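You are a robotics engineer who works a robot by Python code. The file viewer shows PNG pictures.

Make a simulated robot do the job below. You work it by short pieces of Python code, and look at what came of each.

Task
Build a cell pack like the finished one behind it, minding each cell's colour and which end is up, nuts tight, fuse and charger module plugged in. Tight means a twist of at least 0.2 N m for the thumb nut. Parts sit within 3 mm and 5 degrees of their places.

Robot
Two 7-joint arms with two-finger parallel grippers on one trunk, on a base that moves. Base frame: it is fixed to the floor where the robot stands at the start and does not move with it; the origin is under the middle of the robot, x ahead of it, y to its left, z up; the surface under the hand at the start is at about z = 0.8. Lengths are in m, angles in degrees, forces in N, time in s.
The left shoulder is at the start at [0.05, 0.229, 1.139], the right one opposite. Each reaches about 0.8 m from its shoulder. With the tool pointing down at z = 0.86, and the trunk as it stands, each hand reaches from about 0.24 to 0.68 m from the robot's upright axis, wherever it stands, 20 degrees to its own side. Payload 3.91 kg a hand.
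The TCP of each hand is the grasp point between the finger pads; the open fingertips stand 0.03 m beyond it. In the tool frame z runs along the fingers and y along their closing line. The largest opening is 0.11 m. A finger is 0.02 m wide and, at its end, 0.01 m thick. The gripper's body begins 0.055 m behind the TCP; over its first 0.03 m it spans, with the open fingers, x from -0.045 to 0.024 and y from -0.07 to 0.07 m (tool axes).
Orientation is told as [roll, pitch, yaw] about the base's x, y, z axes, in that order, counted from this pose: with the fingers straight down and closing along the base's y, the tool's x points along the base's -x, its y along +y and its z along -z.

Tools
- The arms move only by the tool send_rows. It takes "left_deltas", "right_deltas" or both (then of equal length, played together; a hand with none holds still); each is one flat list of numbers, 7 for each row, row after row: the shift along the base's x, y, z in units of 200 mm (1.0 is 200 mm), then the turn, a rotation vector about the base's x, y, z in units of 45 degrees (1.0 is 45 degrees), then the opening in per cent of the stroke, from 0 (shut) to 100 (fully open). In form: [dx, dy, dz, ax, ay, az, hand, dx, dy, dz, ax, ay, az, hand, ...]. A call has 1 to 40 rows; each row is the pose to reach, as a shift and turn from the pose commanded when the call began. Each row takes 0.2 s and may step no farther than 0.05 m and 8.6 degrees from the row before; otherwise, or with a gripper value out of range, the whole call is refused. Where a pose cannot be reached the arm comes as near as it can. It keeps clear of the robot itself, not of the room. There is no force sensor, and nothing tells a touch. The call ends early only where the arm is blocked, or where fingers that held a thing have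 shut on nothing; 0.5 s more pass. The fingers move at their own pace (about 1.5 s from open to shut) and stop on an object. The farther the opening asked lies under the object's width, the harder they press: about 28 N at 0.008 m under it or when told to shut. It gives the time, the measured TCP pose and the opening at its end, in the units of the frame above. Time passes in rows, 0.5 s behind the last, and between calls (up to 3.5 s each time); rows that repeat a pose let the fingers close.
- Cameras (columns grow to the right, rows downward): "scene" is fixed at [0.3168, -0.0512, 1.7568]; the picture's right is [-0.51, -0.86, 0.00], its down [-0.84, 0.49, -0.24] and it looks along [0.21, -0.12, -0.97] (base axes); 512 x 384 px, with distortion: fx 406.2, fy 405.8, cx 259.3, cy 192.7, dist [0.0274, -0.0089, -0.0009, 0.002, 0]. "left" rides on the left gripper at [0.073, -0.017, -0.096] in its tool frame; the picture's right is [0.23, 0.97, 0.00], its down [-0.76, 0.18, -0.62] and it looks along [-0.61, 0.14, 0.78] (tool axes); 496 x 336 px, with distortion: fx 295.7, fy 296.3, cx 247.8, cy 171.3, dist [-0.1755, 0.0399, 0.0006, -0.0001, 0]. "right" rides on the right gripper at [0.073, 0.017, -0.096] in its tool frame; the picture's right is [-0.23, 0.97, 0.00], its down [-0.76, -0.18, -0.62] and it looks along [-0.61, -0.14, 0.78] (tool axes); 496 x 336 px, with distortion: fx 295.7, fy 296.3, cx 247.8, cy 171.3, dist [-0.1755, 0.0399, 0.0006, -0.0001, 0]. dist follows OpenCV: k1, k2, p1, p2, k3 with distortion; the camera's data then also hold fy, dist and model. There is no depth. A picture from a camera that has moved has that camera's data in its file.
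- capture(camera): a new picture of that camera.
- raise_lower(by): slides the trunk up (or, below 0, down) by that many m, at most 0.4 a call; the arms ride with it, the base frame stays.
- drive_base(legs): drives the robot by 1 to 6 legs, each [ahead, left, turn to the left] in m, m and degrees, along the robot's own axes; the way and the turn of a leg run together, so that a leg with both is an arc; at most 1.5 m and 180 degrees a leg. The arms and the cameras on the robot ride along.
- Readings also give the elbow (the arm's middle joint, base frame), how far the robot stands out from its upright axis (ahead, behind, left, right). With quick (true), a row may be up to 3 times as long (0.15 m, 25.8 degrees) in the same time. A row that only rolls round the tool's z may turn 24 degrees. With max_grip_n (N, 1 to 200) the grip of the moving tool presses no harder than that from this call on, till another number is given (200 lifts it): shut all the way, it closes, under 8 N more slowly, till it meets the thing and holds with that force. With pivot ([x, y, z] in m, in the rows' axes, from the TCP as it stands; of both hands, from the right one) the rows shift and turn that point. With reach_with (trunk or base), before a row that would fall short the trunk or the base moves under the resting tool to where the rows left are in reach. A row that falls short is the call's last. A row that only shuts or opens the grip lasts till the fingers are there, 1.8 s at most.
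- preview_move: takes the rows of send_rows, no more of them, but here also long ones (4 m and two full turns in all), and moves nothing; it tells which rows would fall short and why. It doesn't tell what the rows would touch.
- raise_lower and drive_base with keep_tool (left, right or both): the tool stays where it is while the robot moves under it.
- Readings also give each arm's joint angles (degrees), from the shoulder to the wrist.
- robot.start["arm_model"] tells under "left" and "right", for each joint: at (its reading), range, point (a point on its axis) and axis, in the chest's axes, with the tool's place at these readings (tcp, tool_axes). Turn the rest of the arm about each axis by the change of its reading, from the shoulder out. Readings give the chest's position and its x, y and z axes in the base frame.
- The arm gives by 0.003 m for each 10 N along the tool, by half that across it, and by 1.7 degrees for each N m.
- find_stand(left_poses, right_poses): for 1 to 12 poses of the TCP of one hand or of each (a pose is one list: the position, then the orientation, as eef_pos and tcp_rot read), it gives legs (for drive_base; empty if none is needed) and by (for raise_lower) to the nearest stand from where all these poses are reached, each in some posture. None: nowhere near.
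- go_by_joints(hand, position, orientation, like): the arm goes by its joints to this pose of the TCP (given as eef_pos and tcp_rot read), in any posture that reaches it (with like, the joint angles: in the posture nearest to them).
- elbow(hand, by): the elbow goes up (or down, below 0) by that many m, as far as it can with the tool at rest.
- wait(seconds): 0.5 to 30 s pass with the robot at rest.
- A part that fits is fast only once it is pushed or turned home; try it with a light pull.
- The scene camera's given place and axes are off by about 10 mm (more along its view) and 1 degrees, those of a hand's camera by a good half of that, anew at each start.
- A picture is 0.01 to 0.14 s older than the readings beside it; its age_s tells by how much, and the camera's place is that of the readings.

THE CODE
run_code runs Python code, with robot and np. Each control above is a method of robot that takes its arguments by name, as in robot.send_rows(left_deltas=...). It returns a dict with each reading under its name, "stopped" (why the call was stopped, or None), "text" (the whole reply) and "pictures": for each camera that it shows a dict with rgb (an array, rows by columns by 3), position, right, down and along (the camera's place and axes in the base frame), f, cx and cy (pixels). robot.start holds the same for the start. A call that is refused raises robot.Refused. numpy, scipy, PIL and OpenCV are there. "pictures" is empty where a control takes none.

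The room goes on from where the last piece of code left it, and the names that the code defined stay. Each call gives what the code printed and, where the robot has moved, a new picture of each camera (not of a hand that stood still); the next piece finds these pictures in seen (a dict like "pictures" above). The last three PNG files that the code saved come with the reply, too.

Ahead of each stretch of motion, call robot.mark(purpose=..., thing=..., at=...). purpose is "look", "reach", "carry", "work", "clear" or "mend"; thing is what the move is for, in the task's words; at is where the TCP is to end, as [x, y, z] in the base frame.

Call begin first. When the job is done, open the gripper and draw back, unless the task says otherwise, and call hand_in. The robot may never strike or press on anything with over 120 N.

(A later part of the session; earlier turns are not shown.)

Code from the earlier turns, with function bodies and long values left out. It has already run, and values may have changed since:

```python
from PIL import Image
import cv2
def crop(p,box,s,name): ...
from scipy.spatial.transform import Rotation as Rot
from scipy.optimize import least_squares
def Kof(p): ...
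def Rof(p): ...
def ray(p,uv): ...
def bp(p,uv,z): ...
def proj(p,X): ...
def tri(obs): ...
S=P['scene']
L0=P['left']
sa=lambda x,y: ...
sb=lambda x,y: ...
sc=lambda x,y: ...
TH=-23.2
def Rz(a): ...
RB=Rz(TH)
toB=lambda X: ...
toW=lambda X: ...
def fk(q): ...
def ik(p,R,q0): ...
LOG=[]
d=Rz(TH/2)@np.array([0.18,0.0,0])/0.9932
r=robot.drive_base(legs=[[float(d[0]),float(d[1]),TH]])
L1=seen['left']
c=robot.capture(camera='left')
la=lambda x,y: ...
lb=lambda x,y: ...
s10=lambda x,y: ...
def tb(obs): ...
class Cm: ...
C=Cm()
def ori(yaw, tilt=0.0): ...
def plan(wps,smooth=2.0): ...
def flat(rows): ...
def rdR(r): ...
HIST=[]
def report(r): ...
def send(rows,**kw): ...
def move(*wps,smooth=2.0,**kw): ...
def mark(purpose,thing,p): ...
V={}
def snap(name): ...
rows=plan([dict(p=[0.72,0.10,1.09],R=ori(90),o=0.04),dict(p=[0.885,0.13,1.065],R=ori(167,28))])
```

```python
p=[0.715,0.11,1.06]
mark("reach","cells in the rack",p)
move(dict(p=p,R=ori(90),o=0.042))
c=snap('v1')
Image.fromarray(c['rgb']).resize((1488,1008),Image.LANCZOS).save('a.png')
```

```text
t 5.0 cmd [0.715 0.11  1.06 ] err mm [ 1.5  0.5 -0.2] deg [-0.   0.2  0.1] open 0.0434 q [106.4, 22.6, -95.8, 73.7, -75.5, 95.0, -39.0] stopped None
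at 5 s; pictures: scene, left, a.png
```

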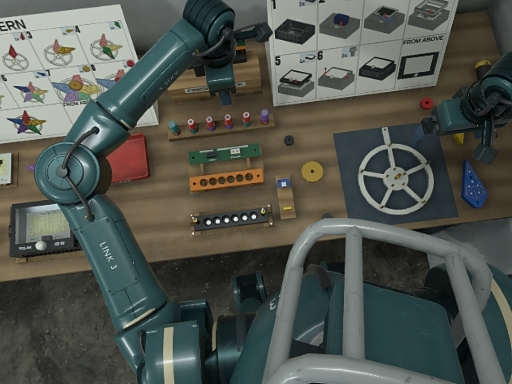

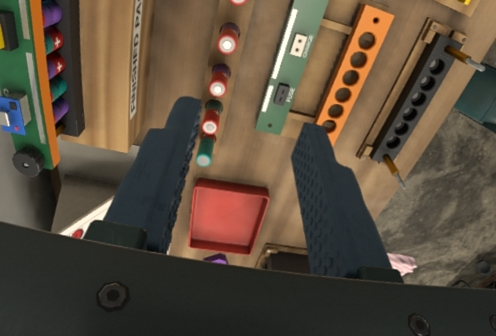

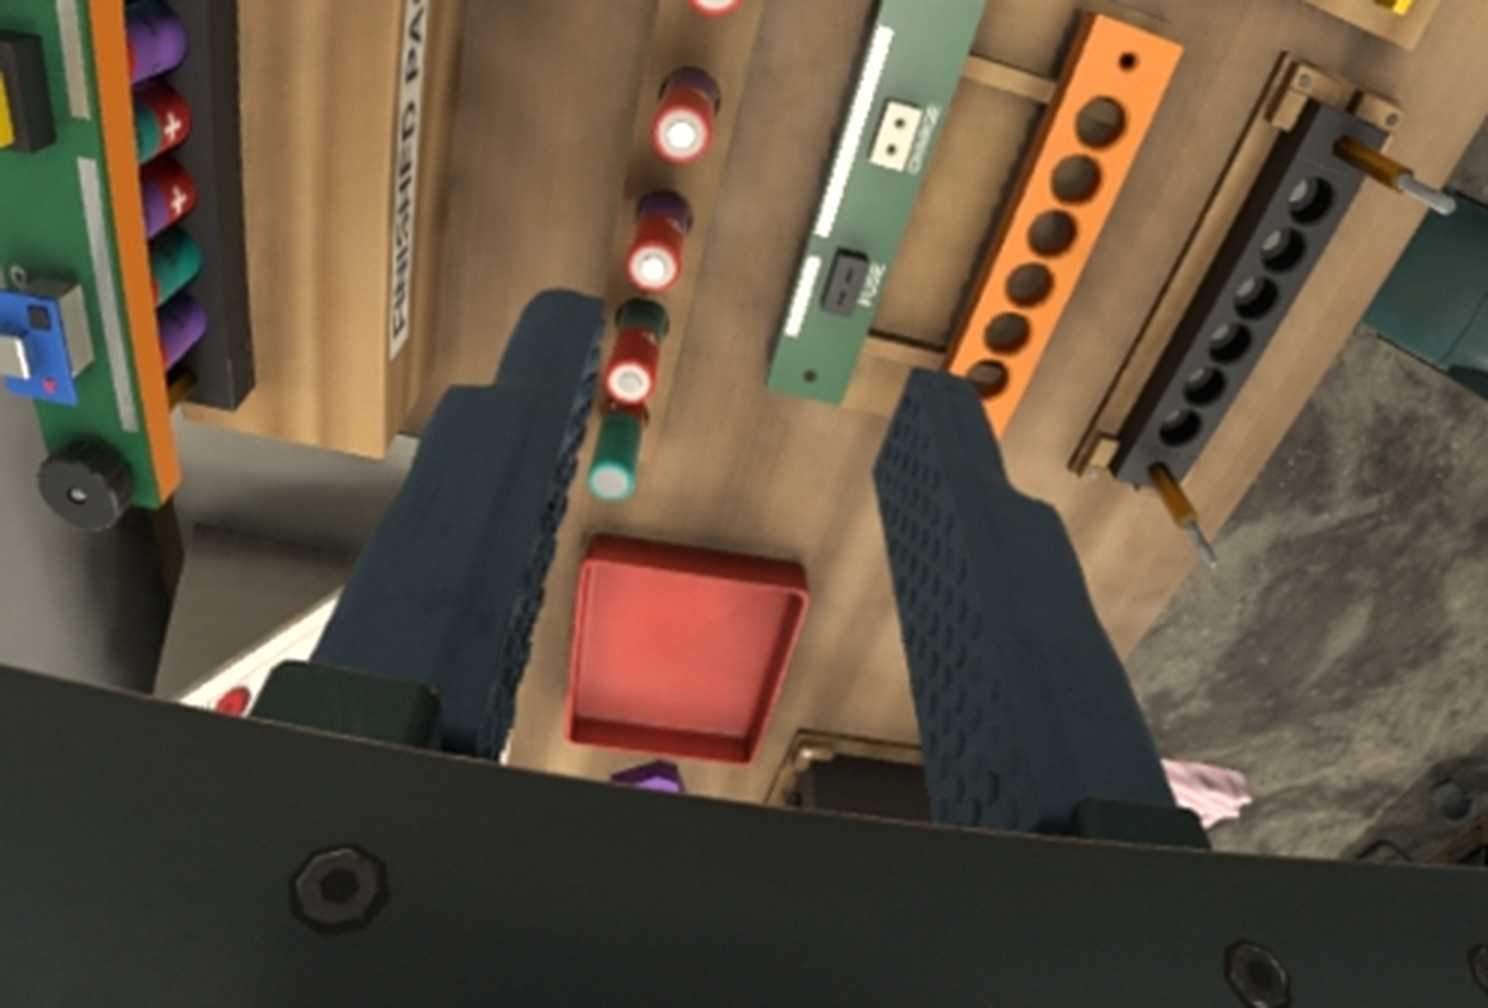

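```python
V1=V['v1']['pic'];v3=lambda x,y:(x/3-.5,y/3-.5)
print('spacer FL top',tb([(V1,v3(163,503)),(L1,la(203,145))]))
print('holder FL bot',tb([(V1,v3(254,385)),(L1,la(243,390))]))
print('plinth FL',tb([(V1,v3(384,458)),(L1,la(78,522))]))
print('nutL',tb([(V1,v3(78,494)),(S,sa(105,147))]))
for i,(a,b) in enumerate([((611,481),(187,100)),((630,382),(364,140)),((652,266),(550,183)),((681,134),(744,228))]):
    print('cell',i+1,tb([(V1,v3(*a)),(L1,lb(*b))]))
print('pcb L',tb([(V1,v3(810,376)),(L1,lb(257,499))]))
for z in (.81,.83): print('back edge',toB(bp(V1,[v3(150,515),v3(168,610)],z)))
a=V1['rgb'][120:250,0:130].astype(float); a=np.clip((a/160)**0.7*255,0,255).astype(np.uint8)
Image.fromarray(a).resize((910,910),Image.BICUBIC).save('a.png')
a=S['rgb'][0:110,400:512].astype(float); a=np.clip((a/130)**0.8*255,0,255).astype(np.uint8)
Image.fromarray(a).resize((896,880),Image.BICUBIC).save('b.png')
```

```text
spacer FL top (array([0.8795, 0.2387, 0.9458]), [array([-0.8,  1.2]), array([-0.6, -0.9])])
holder FL bot (array([0.88  , 0.2381, 0.8726]), [array([-0.6,  1. ]), array([-0.6, -0.7])])
plinth FL (array([0.8279, 0.2615, 0.8729]), [array([-0.5,  0.9]), array([-0.6, -0.7])])
nutL (array([0.867 , 0.202 , 0.9809]), [array([13.5, -1.1]), array([-0.1, -5.1])])
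cell 1 (array([0.7369, 0.2631, 0.8592]), [array([-0.6,  1. ]), array([-0.8, -0.9])])
cell 2 (array([0.7365, 0.2139, 0.8603]), [array([-0.6,  1.1]), array([-0.9, -0.8])])
cell 3 (array([0.7364, 0.1659, 0.8593]), [array([-0.7,  1.2]), array([-0.9, -0.8])])
cell 4 (array([0.7354, 0.1179, 0.8593]), [array([-0.8,  1.2]), array([-1. , -0.7])])
pcb L (array([0.6583, 0.2249, 0.8059]), [array([-0.6,  1. ]), array([-0.9, -0.9])])
back edge [[0.9818 0.377  0.81  ]
 [0.9855 0.4516 0.81  ]]
back edge [[0.9674 0.3573 0.83  ]
 [0.9709 0.4276 0.83  ]]
at 5 s; pictures: a.png, b.png
```

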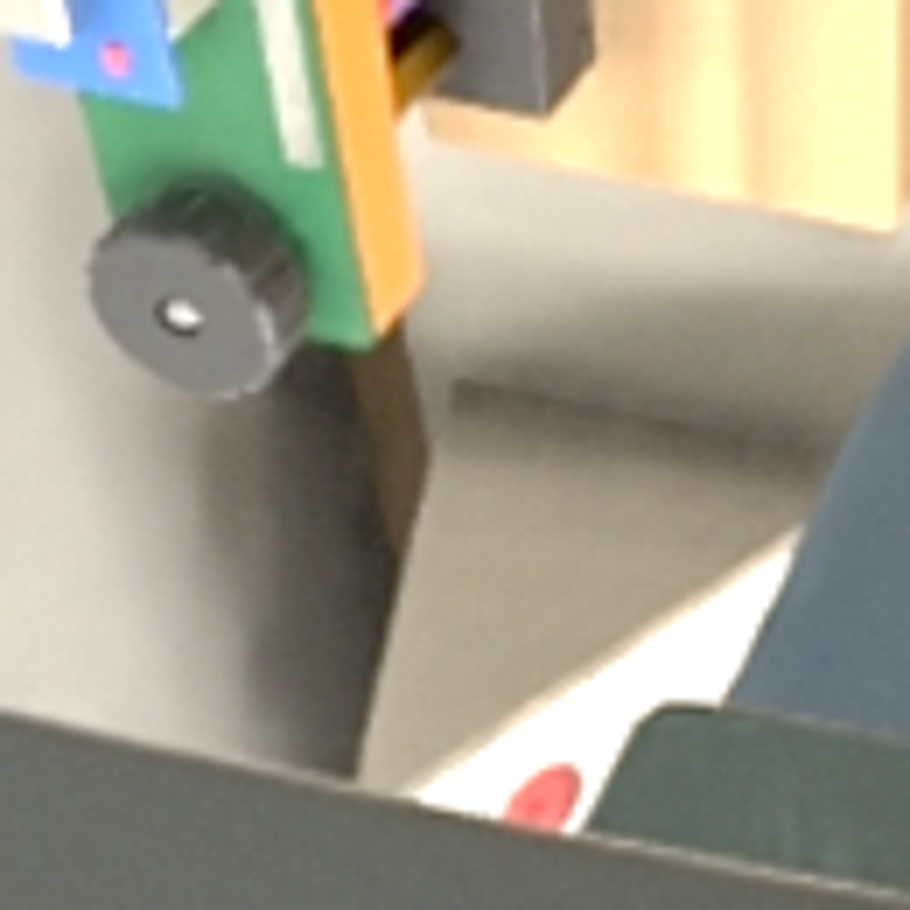

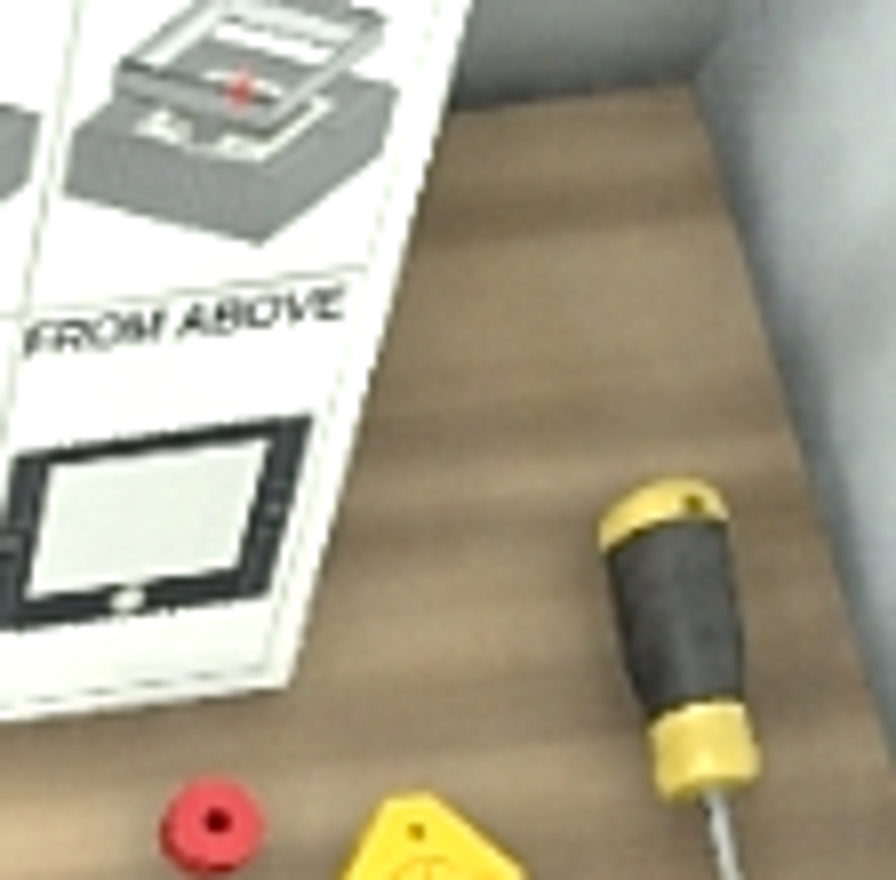

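```python
from scipy.ndimage import map_coordinates, gaussian_filter1d
from PIL import ImageDraw
# nominal hand-eye in the 'ori' frame (axes = bench axes at yaw 0)
for k in ('v0','v1'):
    v=V[k];Rt=rdR(v['r']);print(k,Rt.T@(toB(v['pic']['position'])-toB(v['r']['left_eef_pos'])),v['R'].T@(toB(v['pic']['position'])-v['p']));print(v['R'].T@RB.T@Rof(v['pic']))
RN=Rot.from_matrix(np.array([[-.2278,.9737,0],[.762,.1783,.6224],[.6061,.1418,-.7827]]).T).as_matrix()
TN=np.array([-0.0730,-0.0171,0.0958])
HE=np.zeros(6)
V['s']=dict(pic=L0,p=toB([0.4669,0.1141,1.0773]),R=RB.T@Rz(0.05),o=.11)
DV={}
def cam(name,he=None,dv=None):
    v=V[name];he=HE if he is None else he;dv=DV.get(name,np.zeros(6)) if dv is None else dv
    Rt=Rot.from_rotvec(dv[3:]).as_matrix()@v['R'];pt=v['p']+dv[:3]
    Rc=Rt@Rot.from_rotvec(he[3:]).as_matrix()@RN
    c=dict(v['pic']);c['position']=pt+Rt@(TN+he[:3]);c['right'],c['down'],c['along']=Rc.T
    return c
def samp(c,uv):
    im=c['rgb'].astype(float)
    return np.stack([map_coordinates(im[:,:,k],[uv[...,1],uv[...,0]],order=3,mode='nearest') for k in range(3)],-1)
def circ(c,X,r,w=None,sign=0,arc=None,it=3,fixr=False,wt=None):
    X=np.array(X,float);w=w or min(0.0025,r*0.7)
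    an=np.radians(np.arange(0,360,6) if arc is None else np.arange(arc[0],arc[1],5))
    for _ in range(it):
        rr=np.linspace(r-w,r+w,41);D=np.c_[np.cos(an),np.sin(an),0*an]
        Pn=X+D[:,None,:]*rr[None,:,None]
        I=samp(c,proj(c,Pn.reshape(-1,3)).reshape(len(an),-1,2))
        G=np.gradient(gaussian_filter1d(I,1.5,axis=1),axis=1)
        g=G@np.array(wt) if wt is not None else (np.linalg.norm(G,axis=2) if sign==0 else sign*G.sum(2))
        j=g.argmax(1);ok=(j>0)&(j<40);E=(X+D*rr[j][:,None])[ok]
        s=least_squares(lambda a:np.r_[np.hypot(E[:,0]-a[0],E[:,1]-a[1])-a[2],(a[2]-r)*(100 if fixr else .01)]*1e3,[X[0],X[1],r],loss='cauchy',f_scale=.25,x_scale=1e-3)
        X[:2]=s.x[:2];r=s.x[2]
    return X,r,float(np.median(np.abs(s.fun)))
def rect(c,ctr,z,su,sv,res=0.0002):
    us=ctr[0]+su/2-np.arange(int(su/res))*res;vs=ctr[1]+sv/2-np.arange(int(sv/res))*res
    U,W=np.meshgrid(us,vs,indexing='ij');uv=proj(c,np.c_[U.ravel(),W.ravel(),np.full(U.size,z)]).reshape(U.shape+(2,)).astype(np.float32)
    return cv2.remap(c['rgb'],uv[...,0],uv[...,1],cv2.INTER_CUBIC)
def show(c,box,s,name,pts=(),curves=(),gain=1.0,gam=1.0):
    a=np.clip((c['rgb']/255.*gain)**gam*255,0,255).astype(np.uint8)
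    im=Image.fromarray(a).crop(box);im=im.resize((im.width*s,im.height*s),Image.BICUBIC);d=ImageDraw.Draw(im)
    T=lambda uv:((uv[0]+.5-box[0])*s,(uv[1]+.5-box[1])*s)
    for uv in pts:
        x,y=T(uv);d.line([x-5,y,x+5,y],fill=(255,0,255));d.line([x,y-5,x,y+5],fill=(255,0,255))
    for cu in curves:
        for uv in np.atleast_2d(proj(c,cu)):
            x,y=T(uv);d.ellipse([x-1,y-1,x+1,y+1],fill=(0,255,0))
    if name: im.save(name)
    return im
def ring(X,r,n=36):
    a=np.linspace(0,2*np.pi,n,endpoint=False);return np.array(X)+r*np.c_[np.cos(a),np.sin(a),0*a]
OB={}
def addc(view,name,uv,z,r,**kw):
    c=cam(view);X,r2,e=circ(c,bp(c,uv,z),r,**kw);OB[(view,name)]=proj(c,X);print(view,name,X,round(r2*1e3,2),round(e,2),(OB[(view,name)]-uv).round(1))
for i,(a,b) in enumerate([((611,481),(187,100)),((630,382),(364,140)),((652,266),(550,183)),((681,134),(744,228)),(None,(945,270)),(None,(1147,313))]):
    wt=[-1,0,0] if i==0 else ([0,-1,1] if i==5 else [0,-1,0])
    if a: addc('v1','c%d'%(i+1),v3(*a),.86,.0068,wt=wt,w=.0018)
    addc('v0','c%d'%(i+1),lb(*b),.86,.0068,wt=wt,w=.0018)
addc('v1','pL',v3(810,376),.807,.0027,sign=1);addc('v0','pL',lb(257,499),.807,.0027,sign=1);addc('v0','pR',lb(911,670),.807,.0027,sign=1);addc('s','pR',sc(30,423),.807,.0027,sign=1)
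addc('v1','k1',v3(891,150),.815,.0018,sign=1);addc('v1','k2',v3(899,123),.815,.0018,sign=1);addc('v0','k1',lb(669,605),.815,.0018,sign=1);addc('v0','k2',lb(714,614),.815,.0018,sign=1);addc('s','k2',sc(126,498),.815,.0018,sign=1)
addc('v1','oR',v3(1128,61),.815,.0028,sign=1);addc('s','oR',sc(53,274),.815,.0028,sign=1)
for i,a in zip((6,5,4,3,2),[(1101,122),(1076,179),(1053,233),(1030,284),(1007,333)]): addc('v1','o%d'%i,v3(*a),.815,.0098,wt=[1,0,0])
for i,a in zip((6,5,4),[(114,310),(175,343),(234,378)]): addc('s','o%d'%i,sc(*a),.815,.0098,wt=[1,0,0])
OB[('v1','sL')]=np.array(v3(1213,563));OB[('s','sL')]=np.array(sc(525,378))
for n,a,b in [('f1',(163,503),(203,145)),('f2',(254,385),(243,390)),('f3',(384,458),(78,522))]:
    OB[('v1',n)]=np.array(v3(*a));OB[('v0',n)]=np.array(la(*b))
WT={'sL':.4,'f1':.4,'f2':.4,'f3':.4}
PT={};EXTRA=[]
def bundle(verbose=True):
    global HE
    names=sorted({n for _,n in OB if sum(1 for _,m in OB if m==n)>1});views=sorted({v for v,n in OB if n in names})
    for n in names:
        if n not in PT: PT[n]=tri([(cam(v),uv) for (v,m),uv in OB.items() if m==n])[0]
    x0=np.r_[HE,np.concatenate([DV.get(v,np.zeros(6)) for v in views]),np.concatenate([PT[n] for n in names])]
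    idx={v:[names.index(n) for (w,n) in OB if w==v and n in names] for v in views}
    uvs={v:np.array([OB[(v,names[i])] for i in idx[v]]) for v in views};ws={v:np.array([WT.get(names[i],1) for i in idx[v]])[:,None] for v in views}
    def f(x,det=False):
        he=x[:6];X=x[6+6*len(views):].reshape(-1,3);res=[he[:3]/.004,he[3:]/.008]
        for i,v in enumerate(views):
            dv=x[6+6*i:12+6*i];e=np.atleast_2d(proj(cam(v,he,dv),X[idx[v]]))-uvs[v]
            if det: print(v,'dv',(dv[:3]*1e3).round(2),np.degrees(dv[3:]).round(2),'rms',np.sqrt((e**2).mean()).round(2),[(names[j],q.round(1)) for j,q in zip(idx[v],e) if np.abs(q).max()>.6])
            k=3 if v=='s' else 1
            res+=[(e*ws[v]).ravel()/.2,dv[:3]/.0003/k,dv[3:]/.0008/k]
        for g in EXTRA: res.append(np.ravel(g(he,dict(zip(names,X)))))
        return np.concatenate(res)
    s=least_squares(f,x0,x_scale=1e-3,loss='soft_l1',f_scale=2.)
    HE=s.x[:6].copy()
    for i,v in enumerate(views):DV[v]=s.x[6+6*i:12+6*i].copy()
    sd=np.sqrt(np.diag(np.linalg.inv(s.jac.T@s.jac)));o=6+6*len(views)
    print('HE',(HE[:3]*1e3).round(2),np.degrees(HE[3:]).round(2),'sd',(sd[:3]*1e3).round(2),np.degrees(sd[3:6]).round(2))
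    f(s.x,True)
    for i,n in enumerate(names):
        PT[n]=s.x[o+3*i:o+3*i+3].copy()
        if verbose: print(n,PT[n],(sd[o+3*i:o+3*i+3]*1e3).round(1))
bundle()
```

```text
v0 [-0.0731 -0.0179  0.097 ] [-0.0732 -0.0181  0.0964]
[[-0.2272  0.7623  0.6061]
 [ 0.9738  0.1778  0.1414]
 [-0.0001  0.6224 -0.7827]]
v1 [-0.0737 -0.0166  0.0956] [-0.0731 -0.0186  0.0953]
[[-0.23    0.7613  0.6061]
 [ 0.9732  0.1773  0.1467]
 [ 0.0043  0.6237 -0.7817]]
v1 c1 [0.737  0.2613 0.86  ] 7.44 0.12 [-0.2  0.2]
v0 c1 [0.7383 0.2646 0.86  ] 7.41 0.19 [-0.7  0.6]
v1 c2 [0.7364 0.2129 0.86  ] 7.8 0.1 [-0.2  0.2]
v0 c2 [0.7371 0.2162 0.86  ] 7.6 0.09 [-0.1 -0.2]
v1 c3 [0.7356 0.1647 0.86  ] 7.8 0.09 [0.3 0.5]
v0 c3 [0.7363 0.168  0.86  ] 7.48 0.09 [ 0.  -0.3]
v1 c4 [0.7347 0.1163 0.86  ] 7.75 0.09 [0.3 0. ]
v0 c4 [0.7355 0.1201 0.86  ] 7.53 0.09 [-0.1 -0.1]
v0 c5 [0.7347 0.072  0.86  ] 7.58 0.1 [-0.2 -0.4]
v0 c6 [0.7342 0.0241 0.86  ] 6.66 0.09 [-0.4 -0. ]
v1 pL [0.6585 0.2228 0.807 ] 2.72 0.01 [0.1 0.1]
v0 pL [0.6585 0.2268 0.807 ] 2.87 0.1 [-0.1 -0.2]
v0 pR [0.6564 0.061  0.807 ] 2.81 0.09 [-0.2 -0.1]
s pR [0.6714 0.0491 0.807 ] 2.36 0.01 [0.1 0. ]
v1 k1 [0.6566 0.1157 0.815 ] 1.48 0.12 [ 0.  -0.1]
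v1 k2 [0.6566 0.1051 0.815 ] 1.44 0.06 [0.2 0.1]
v0 k1 [0.6571 0.1197 0.815 ] 1.33 0.01 [-0.2 -0.1]
v0 k2 [0.657  0.1092 0.815 ] 1.5 0.18 [ 0.1 -0.4]
s k2 [0.674  0.0961 0.815 ] 1.74 0.12 [0.4 0.2]
v1 oR [0.5813 0.0595 0.815 ] 3.0 0.1 [-0.3  0.1]
s oR [0.5986 0.051  0.815 ] 2.63 0.1 [0.2 0.3]
v1 o6 [0.5818 0.0838 0.815 ] 10.03 0.1 [-0.2  0.3]
v1 o5 [0.582  0.1075 0.815 ] 10.35 0.14 [-0.   0.4]
v1 o4 [0.5823 0.1309 0.815 ] 10.23 0.13 [-0.3  0.3]
v1 o3 [0.5826 0.1545 0.815 ] 10.21 0.13 [-0.3  0.4]
v1 o2 [0.5831 0.1781 0.815 ] 10.29 0.13 [0.  0.3]
s o6 [0.5989 0.075  0.815 ] 9.88 0.14 [0.5 0.3]
s o5 [0.5994 0.0982 0.815 ] 9.83 0.13 [-0.   0.7]
s o4 [0.5997 0.1215 0.815 ] 9.88 0.11 [-0.   0.5]
HE [ 8.44  1.6  -0.  ] [-0.13 -0.03  0.04] sd [1.22 1.04 4.  ] [0.15 0.2  0.19]
s dv [-0.08  0.1  -0.08] [ 0.02  0.01 -0.02] rms 0.07 []
v0 dv [ 0.03 -0.02 -0.04] [-0.  0. -0.] rms 0.07 []
v1 dv [-0.02  0.01  0.05] [ 0.   -0.    0.01] rms 0.07 []
c1 [0.7356 0.2541 0.8811] [0.6 0.9 4.4]
c2 [0.735  0.2094 0.8803] [0.5 0.6 4.4]
c3 [0.7343 0.1645 0.8803] [0.5 0.5 4.4]
c4 [0.7335 0.1195 0.8805] [0.5 0.5 4.4]
f1 [0.8671 0.2318 0.9615] [1.7 1.5 4.4]
f2 [0.8685 0.2318 0.8927] [1.7 1.5 4.8]
f3 [0.82   0.2537 0.8927] [1.3 1.5 4.7]
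k1 [0.6606 0.1191 0.8371] [0.4 0.4 4.5]
k2 [0.6605 0.1093 0.8369] [0.5 0.5 4.4]
o4 [0.5909 0.1333 0.8366] [0.6 0.6 4.3]
o5 [0.5906 0.1114 0.8366] [0.6 0.6 4.3]
o6 [0.5904 0.0893 0.8363] [0.7 0.7 4.3]
oR [0.59   0.0666 0.8364] [0.7 0.7 4.3]
pL [0.6621 0.2199 0.8285] [0.5 0.7 4.6]
pR [0.6606 0.0638 0.8268] [0.6 0.6 4.5]
sL [0.4953 0.2232 0.9012] [1.  0.8 4.2]
at 5 s; pictures: none, as the robot has not moved
```

```python
p=[0.93,0.144,1.045]
rows=plan([dict(p=p,R=ori(167,37))])
pv=robot.preview_move(left_deltas=flat(rows))['text'];print(pv)
if 'every row' in pv:
    mark("look","finished pack",p)
    send(rows)
    c=snap('v2')
    Image.fromarray(c['rgb']).resize((1488,1008),Image.LANCZOS).save('a.png')
```

```text
every row is in reach
t 8.1 cmd [0.93  0.144 1.045] err mm [ 0.3 -1.5  0.7] deg [-0.   0.  -0.2] open 0.0434 q [98.3, 8.8, -99.0, 35.2, -96.8, 59.3, 17.3] stopped None
at 8 s; pictures: scene, left, a.png
```

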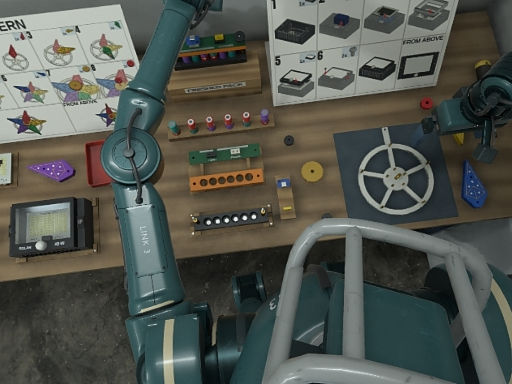

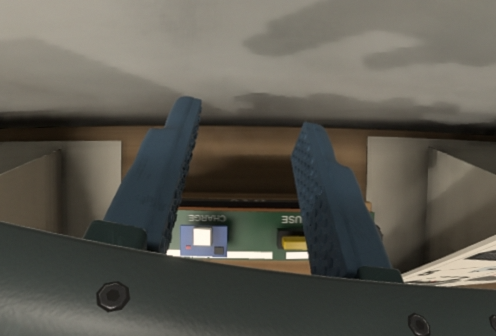

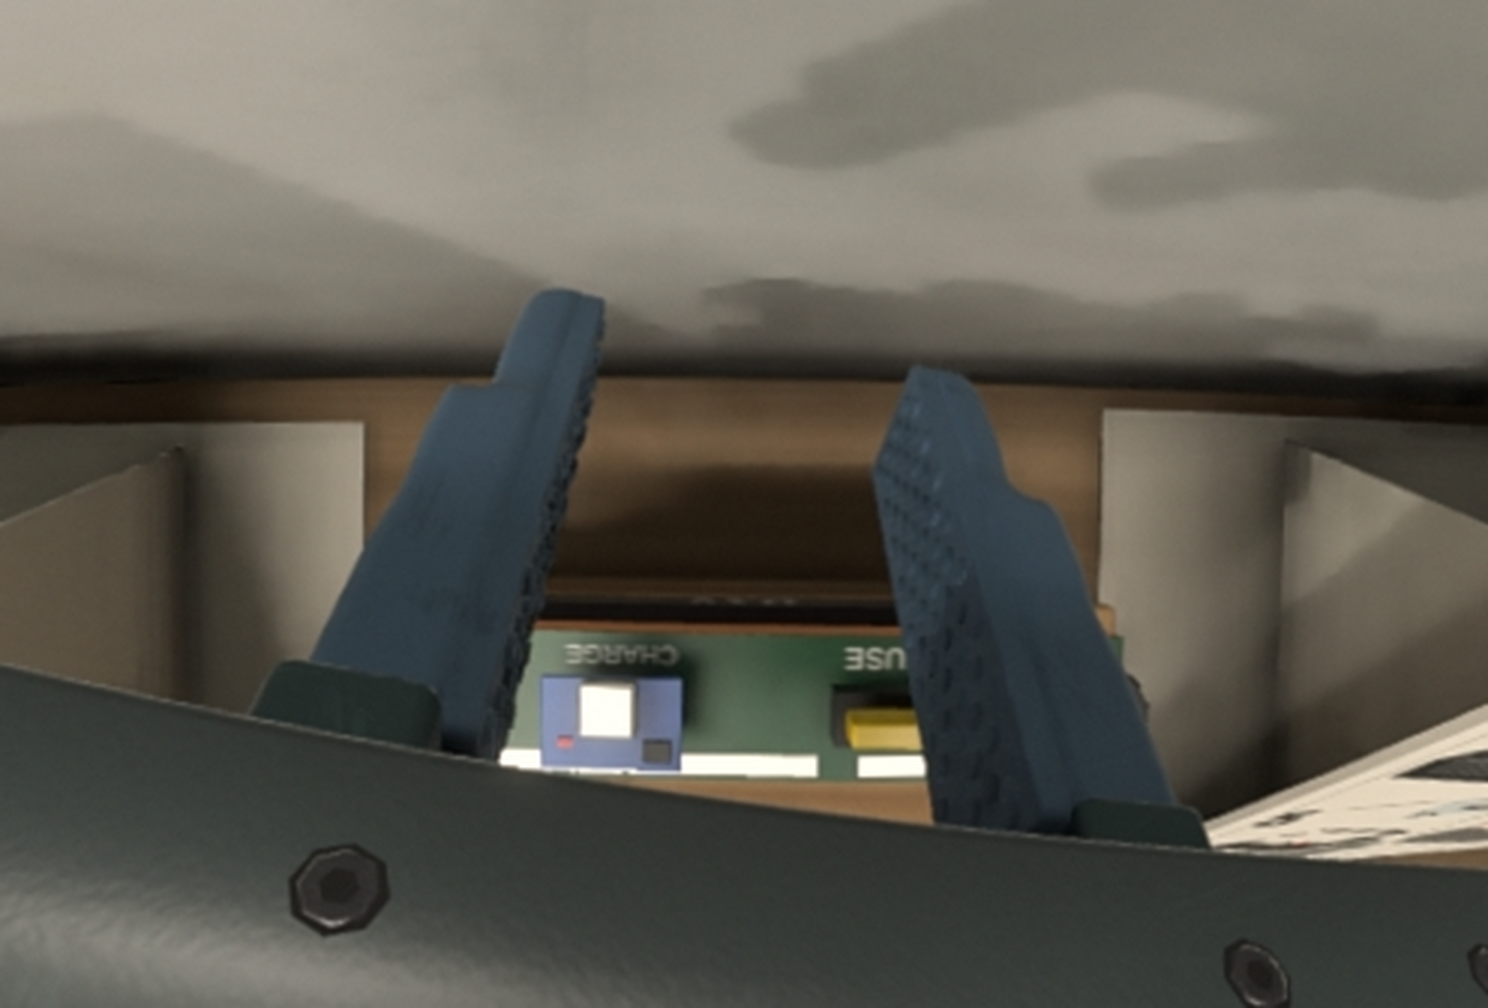

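```python
show(cam('v2'),(160,185,330,275),8,'a.png',gain=1.3,gam=.8)
show(cam('v1'),(0,0,100,180),7,'b.png')
show(cam('v1'),(140,80,380,280),5,'c.png',gain=1.8,gam=.8)
```

```text
at 8 s; pictures: a.png, b.png, c.png
```

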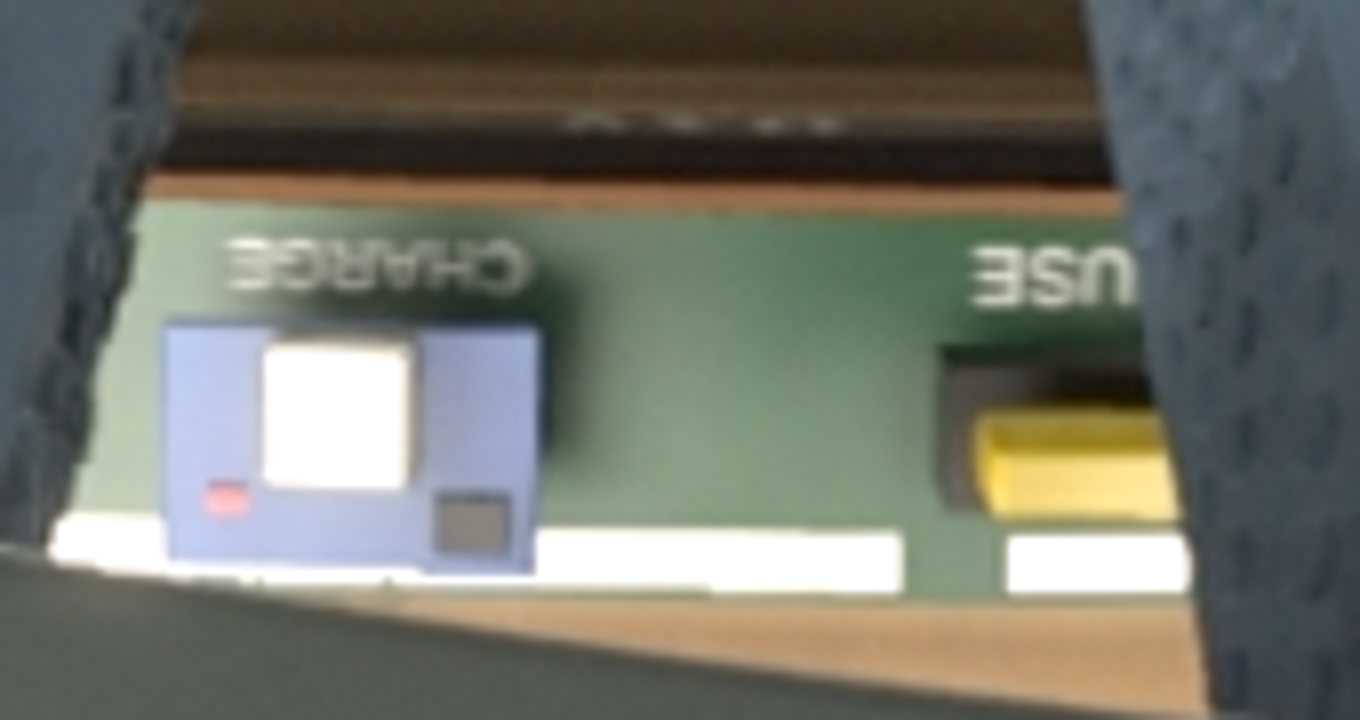

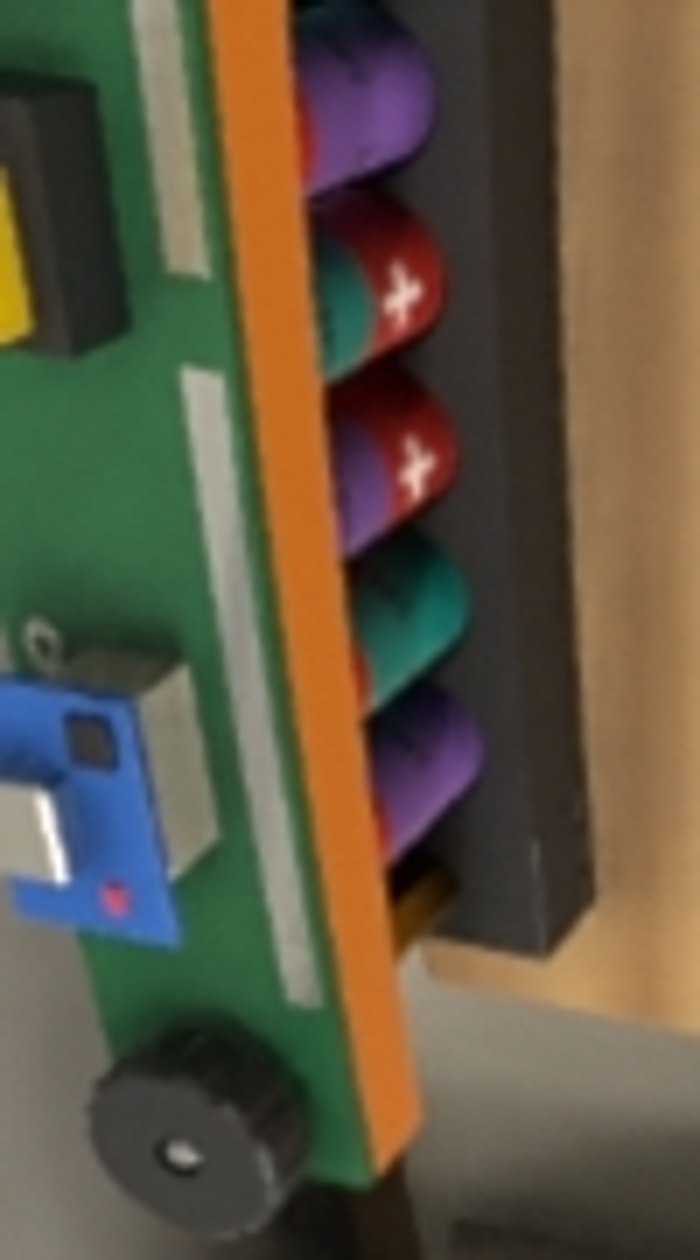

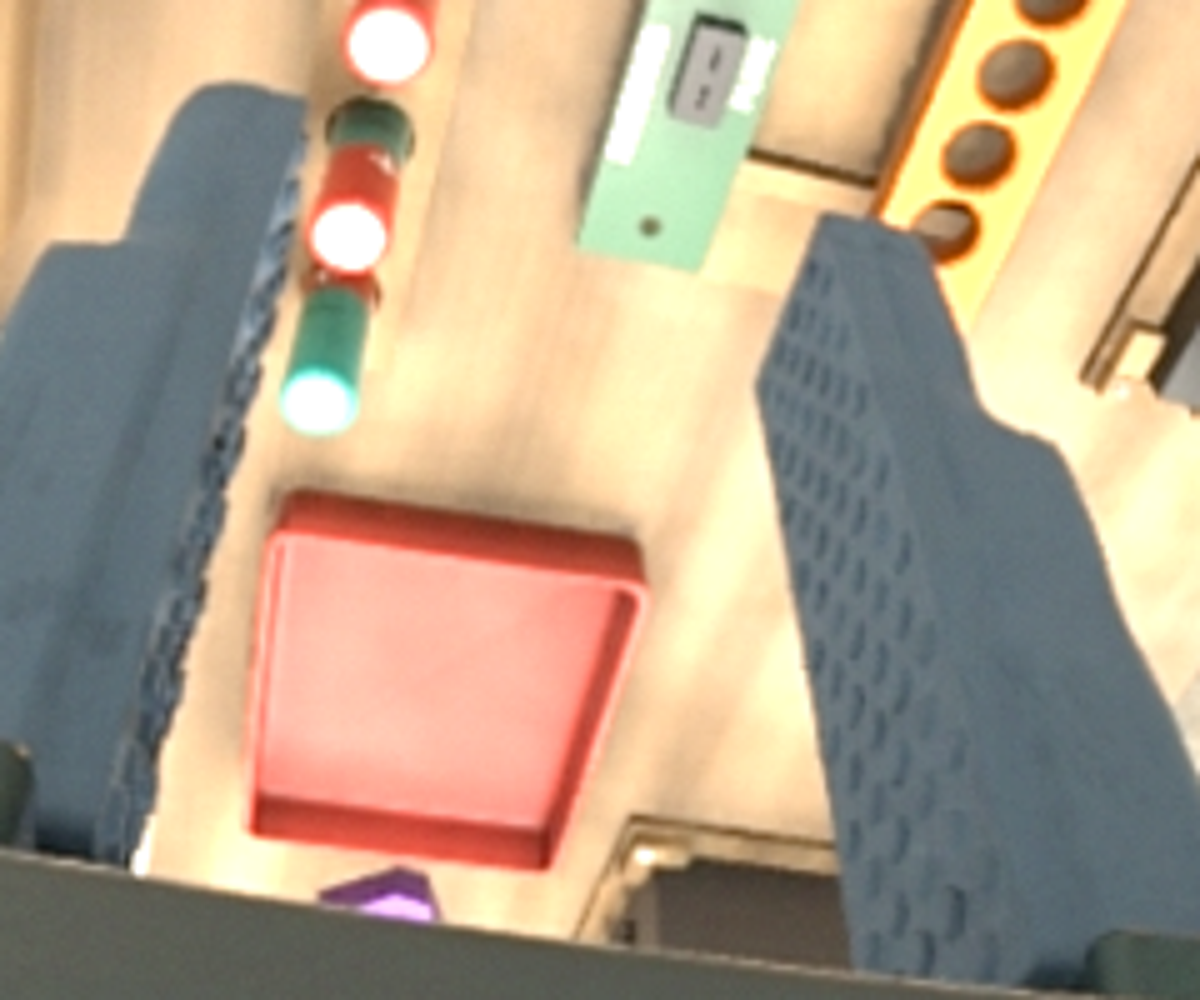

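```python
def px(box,s): return lambda x,y:np.array([box[0]+x/s-.5,box[1]+y/s-.5])
A=px((160,185),8);B=px((0,0),7);F=px((140,80),5)
for n,a,b,c0 in [('g1',(228,501),(115,901),None),('g2',(473,526),(89,741),None),('g3',(167,559),(180,948),None),('g4',(902,563),(202,369),(719,195)),('g5',(1009,564),(188,273),(772,207))]:
    OB[('v2',n)]=A(*a);OB[('v1',n)]=B(*b);WT[n]=.6
    if c0 and n=='g4': OB[('v0',n)]=np.array(la(*c0))
bundle()
def toolcam(he=None):
    he=HE if he is None else he
    c=dict(L0);c['position']=TN+he[:3];c['right'],c['down'],c['along']=(Rot.from_rotvec(he[3:]).as_matrix()@RN).T;return c
tc=toolcam()
for z in (-.03,-.025):
    print(z,bp(tc,[F(306,98),F(822,214),F(756,385),sc(494,340),sc(495,500)],z))
show(cam('v0'),(340,125,420,205),8,'a.png',gain=1.5,gam=.8);show(cam('s'),(70,70,150,150),8,'b.png',gain=1.5,gam=.8)
```

```text
HE [ 9.32  1.98 -8.95] [-0.22  0.12  0.24] sd [0.86 0.9  2.5 ] [0.12 0.14 0.16]
s dv [-0.43 -0.48 -0.22] [-0.02  0.05 -0.06] rms 0.1 []
v0 dv [-0.02 -0.03 -0.06] [-0.    0.01  0.  ] rms 0.06 []
v1 dv [ 0.05  0.25 -0.01] [0.01 0.   0.  ] rms 0.13 []
v2 dv [ 0.02 -0.15  0.1 ] [-0.    0.    0.01] rms 0.18 []
c1 [0.735  0.2545 0.8716] [0.5 0.8 3.7]
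c2 [0.7345 0.2098 0.871 ] [0.5 0.6 3.7]
c3 [0.734  0.1649 0.871 ] [0.5 0.4 3.6]
c4 [0.7333 0.1199 0.8713] [0.5 0.4 3.6]
f1 [0.8664 0.2328 0.9522] [1.5 1.3 3.5]
f2 [0.8681 0.2329 0.883 ] [1.6 1.4 4.1]
f3 [0.8194 0.2544 0.8832] [1.2 1.4 4. ]
g1 [0.8781 0.181  0.973 ] [1.3 0.7 3.7]
g2 [0.8766 0.1616 0.973 ] [1.2 0.6 3.6]
g3 [0.8726 0.1866 0.9713] [1.2 0.7 3.7]
g4 [0.8685 0.1267 0.956 ] [1.2 0.4 3.7]
g5 [0.8684 0.1173 0.9558] [1.2 0.5 3.7]
k1 [0.6605 0.1192 0.8276] [0.4 0.4 3.8]
k2 [0.6605 0.1094 0.8275] [0.5 0.5 3.6]
o4 [0.5909 0.1331 0.8272] [0.6 0.6 3.5]
o5 [0.5906 0.1112 0.8273] [0.6 0.6 3.5]
o6 [0.5904 0.0892 0.827 ] [0.6 0.6 3.5]
oR [0.5902 0.0664 0.8271] [0.7 0.7 3.5]
pL [0.6616 0.2202 0.8187] [0.5 0.7 4. ]
pR [0.6606 0.0638 0.8176] [0.6 0.6 3.7]
sL [0.4951 0.2229 0.8916] [0.9 0.8 3.2]
-0.03 [[-0.0073 -0.0228 -0.03  ]
 [-0.0069  0.0239 -0.03  ]
 [ 0.0124  0.0241 -0.03  ]
 [-0.0071 -0.0567 -0.03  ]
 [ 0.0129 -0.0566 -0.03  ]]
-0.025 [[-0.0097 -0.0225 -0.025 ]
 [-0.0094  0.0223 -0.025 ]
 [ 0.0092  0.0224 -0.025 ]
 [-0.0095 -0.0549 -0.025 ]
 [ 0.0096 -0.0548 -0.025 ]]
at 8 s; pictures: a.png, b.png
```

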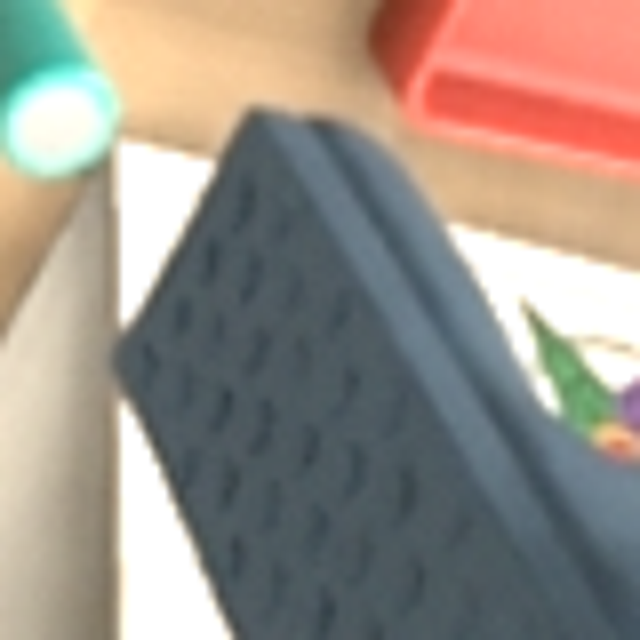

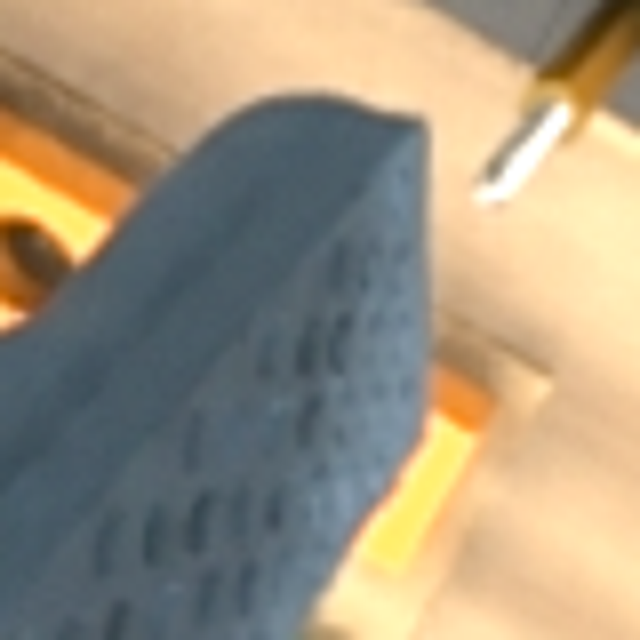

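```python
A=px((340,125),8);B=px((70,70),8)
FC=np.array([F(306,98),F(822,214),F(756,385),B(427,116),B(428,440),A(250,104),A(110,362)])
def fing(he):
    tc=toolcam(he);a=bp(tc,FC,-.02);b=bp(tc,FC,-.03);ma,mb=a[1:,0].mean(),b[1:,0].mean()
    return a+(b-a)*(0-ma)/(mb-ma)
def exf(he,X):
    q=fing(he)
    return np.r_[(q[0,1]+q[1,1])/.0004,(q[3,1]+q[5,1])/.0004,(q[4,1]+q[6,1])/.0004,(q[5,1]-q[3,1]-(q[1,1]-q[0,1])-.0666)/.0006,(q[3,0]-q[5,0])/.0003,(q[4,0]-q[6,0])/.0003,(q[0,2]+.03)/.002]
EXTRA[:]=[exf];bundle();print(fing(HE))
LF=-fing(HE)[0,2]
p=PT['c2']+[0,0,LF+0.035]
mark("reach","teal cell",p)
move(dict(p=[0.80,0.185,1.04],R=ori(115,12)),dict(p=p,R=ori(90)),smooth=3)
snap('v3');show(cam('v3'),(0,0,496,336),3,'a.png',curves=[ring(PT['c1'],.009),ring(PT['c2'],.009),ring(PT['pL'],.0026,10)])
```

```text
HE [  8.38   1.76 -11.58] [-0.19  0.07  0.2 ] sd [0.58 0.33 1.5 ] [0.09 0.14 0.08]
s dv [-0.63 -0.11 -0.35] [ 0.02  0.1  -0.04] rms 0.08 []
v0 dv [ 0.01 -0.09 -0.07] [-0.01  0.01  0.  ] rms 0.08 []
v1 dv [0.03 0.34 0.07] [ 0.01 -0.    0.01] rms 0.11 []
v2 dv [ 0.02 -0.21  0.04] [-0.01  0.    0.01] rms 0.15 []
c1 [0.7352 0.255  0.8678] [0.4 0.7 2.4]
c2 [0.7347 0.2101 0.8671] [0.4 0.5 2.3]
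c3 [0.7342 0.165  0.8671] [0.4 0.4 2.3]
c4 [0.7335 0.1198 0.8673] [0.4 0.4 2.2]
f1 [0.8675 0.2332 0.9486] [1.3 1.2 2.4]
f2 [0.869  0.2332 0.8792] [1.5 1.3 3. ]
f3 [0.8201 0.2549 0.8794] [1.1 1.3 2.8]
g1 [0.8796 0.1815 0.969 ] [0.7 0.5 2.2]
g2 [0.878  0.1619 0.969 ] [0.7 0.4 2.2]
g3 [0.8741 0.1872 0.9673] [0.7 0.5 2.2]
g4 [0.8698 0.1266 0.952 ] [0.7 0.3 2.2]
g5 [0.8697 0.1171 0.9518] [0.7 0.3 2.2]
k1 [0.6603 0.1191 0.8236] [0.4 0.4 2.4]
k2 [0.6602 0.1092 0.8236] [0.4 0.4 2.3]
o4 [0.5904 0.133  0.8235] [0.5 0.4 2.2]
o5 [0.5901 0.111  0.8235] [0.5 0.5 2.2]
o6 [0.5899 0.0889 0.8233] [0.5 0.5 2.2]
oR [0.5897 0.0661 0.8233] [0.6 0.5 2.2]
pL [0.6614 0.2205 0.8147] [0.4 0.6 2.7]
pR [0.6603 0.0635 0.8137] [0.5 0.5 2.4]
sL [0.4944 0.223  0.8884] [0.8 0.6 2.1]
[[-0.0097 -0.0228 -0.0292]
 [-0.0094  0.0226 -0.0292]
 [ 0.0095  0.0227 -0.0292]
 [-0.0098 -0.0557 -0.0292]
 [ 0.0099 -0.0557 -0.0292]
 [-0.0098  0.0558 -0.0292]
 [ 0.0096  0.0559 -0.0292]]
t 11.4 cmd [0.7347 0.2101 0.9313] err mm [0.6 0.3 0.1] deg [-0.2 -0.1 -0.1] open 0.0434 q [95.1, 34.8, -101.9, 76.2, -83.7, 82.2, -49.4] stopped None
at 11 s; pictures: scene, left, a.png
```

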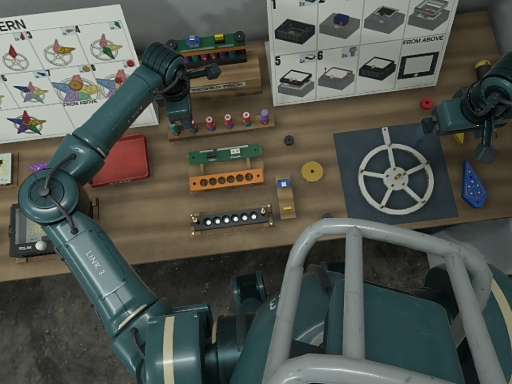

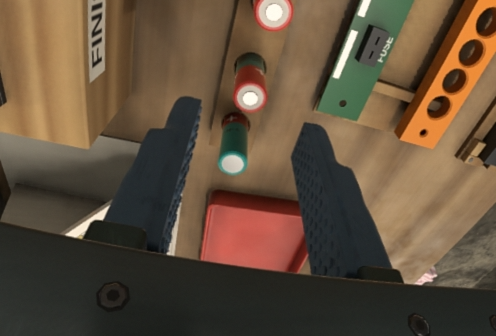

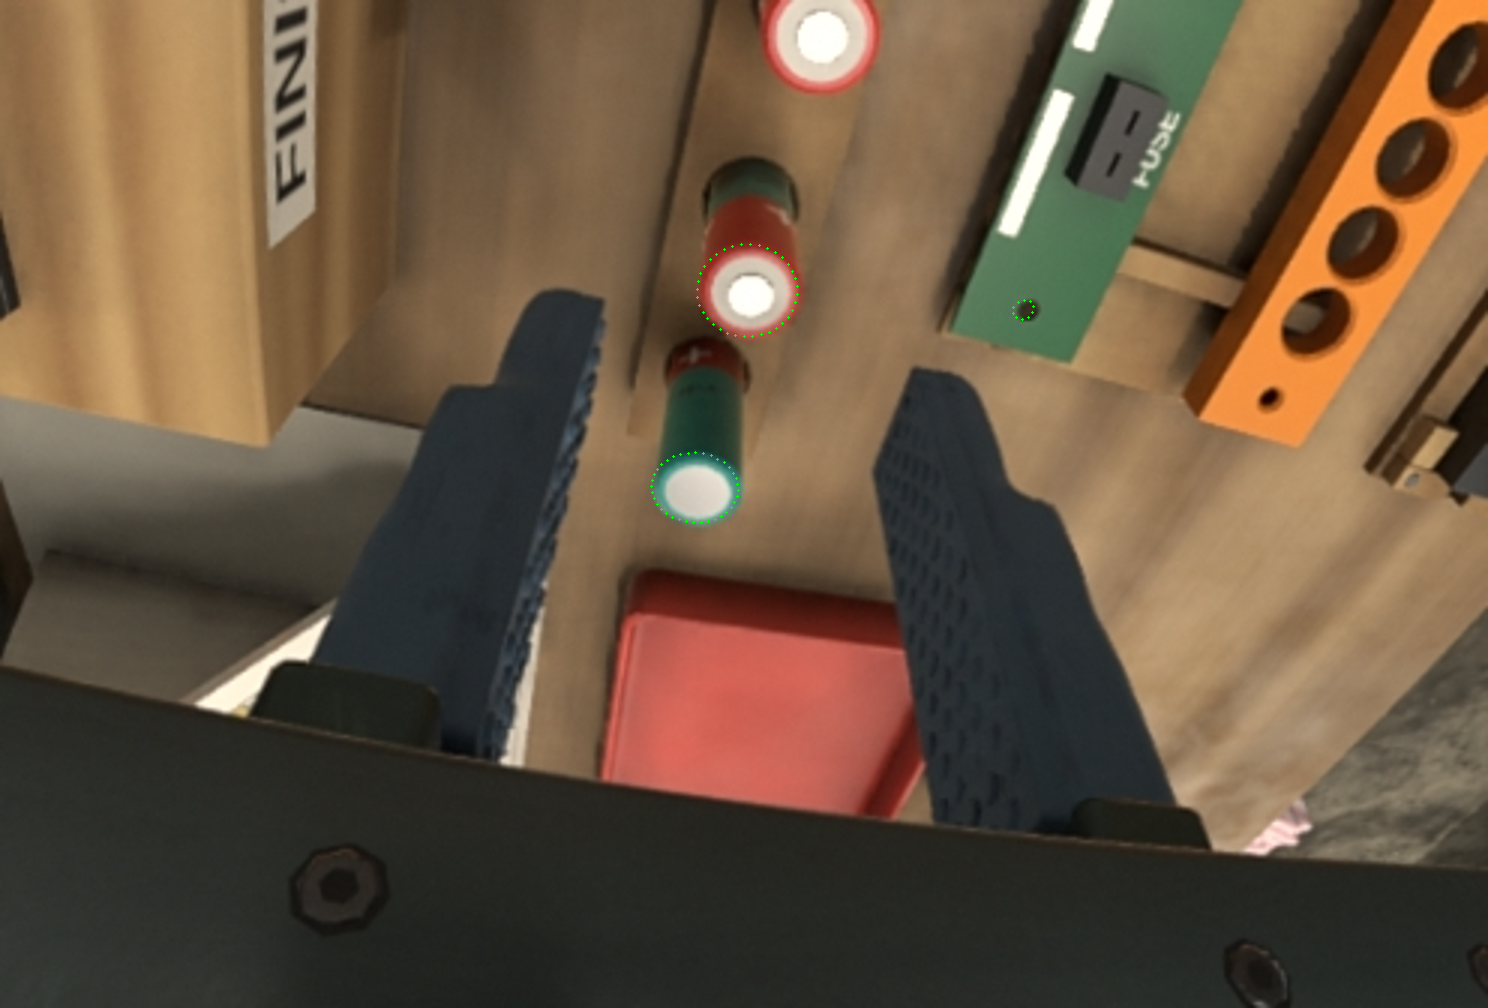

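```python
def addp(view,name,r,X=None,**kw):
    X=PT[name] if X is None else np.array(X)
    addc(view,name,proj(cam(view),X),X[2],r,**kw)
addp('v3','c1',.007,wt=[-1,0,0],w=.0018);addp('v3','c2',.007,wt=[0,-1,0],w=.0018);addp('v3','c3',.007,wt=[0,-1,0],w=.0018,arc=(-40,220))
addp('v3','pL',.0027,sign=1)
for i in (2,3): addp('v3','o%d'%i,.0096,wt=[1,0,0])
addc('v3','o1',v3(1316,320),.8235,.0096,wt=[1,0,0]);addc('v3','oL',v3(1269,398),.8235,.0027,sign=1)
bundle()
print(tri([(cam('v1'),v3(1310,200)),(cam('s'),sc(202,38))]),tri([(cam('v1'),v3(1180,427)),(cam('s'),sc(530,242))]))
print('stud R',bp(cam('v1'),v3(1446,206),PT['sL'][2]))
ims=[rect(cam(k),(.493,.145),.82,.07,.22) for k in ('v1','s')]
Image.fromarray(np.clip((np.vstack(ims)/255.*1.6)**.8*255,0,255).astype(np.uint8)).save('a.png')
```

```text
v3 c1 [0.7344 0.2558 0.8678] 6.92 0.08 [1.  1.2]
v3 c2 [0.734  0.2103 0.8671] 7.16 0.07 [1.2 0.6]
v3 c3 [0.7336 0.1648 0.8671] 7.12 0.07 [ 1.2 -0. ]
v3 pL [0.6601 0.2204 0.8147] 2.79 0.01 [1.7 0.4]
Traceback (most recent call last):
  File "code15", line 7, in <module>
    for i in (2,3): addp('v3','o%d'%i,.0096,wt=[1,0,0])
                    ~~~~^^^^^^^^^^^^^^^^^^^^^^^^^^^^^^^
  File "code15", line 3, in addp
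    X=PT[name] if X is None else np.array(X)
      ~~^^^^^^
KeyError: 'o2'
at 11 s; pictures: none, as the robot has not moved
```

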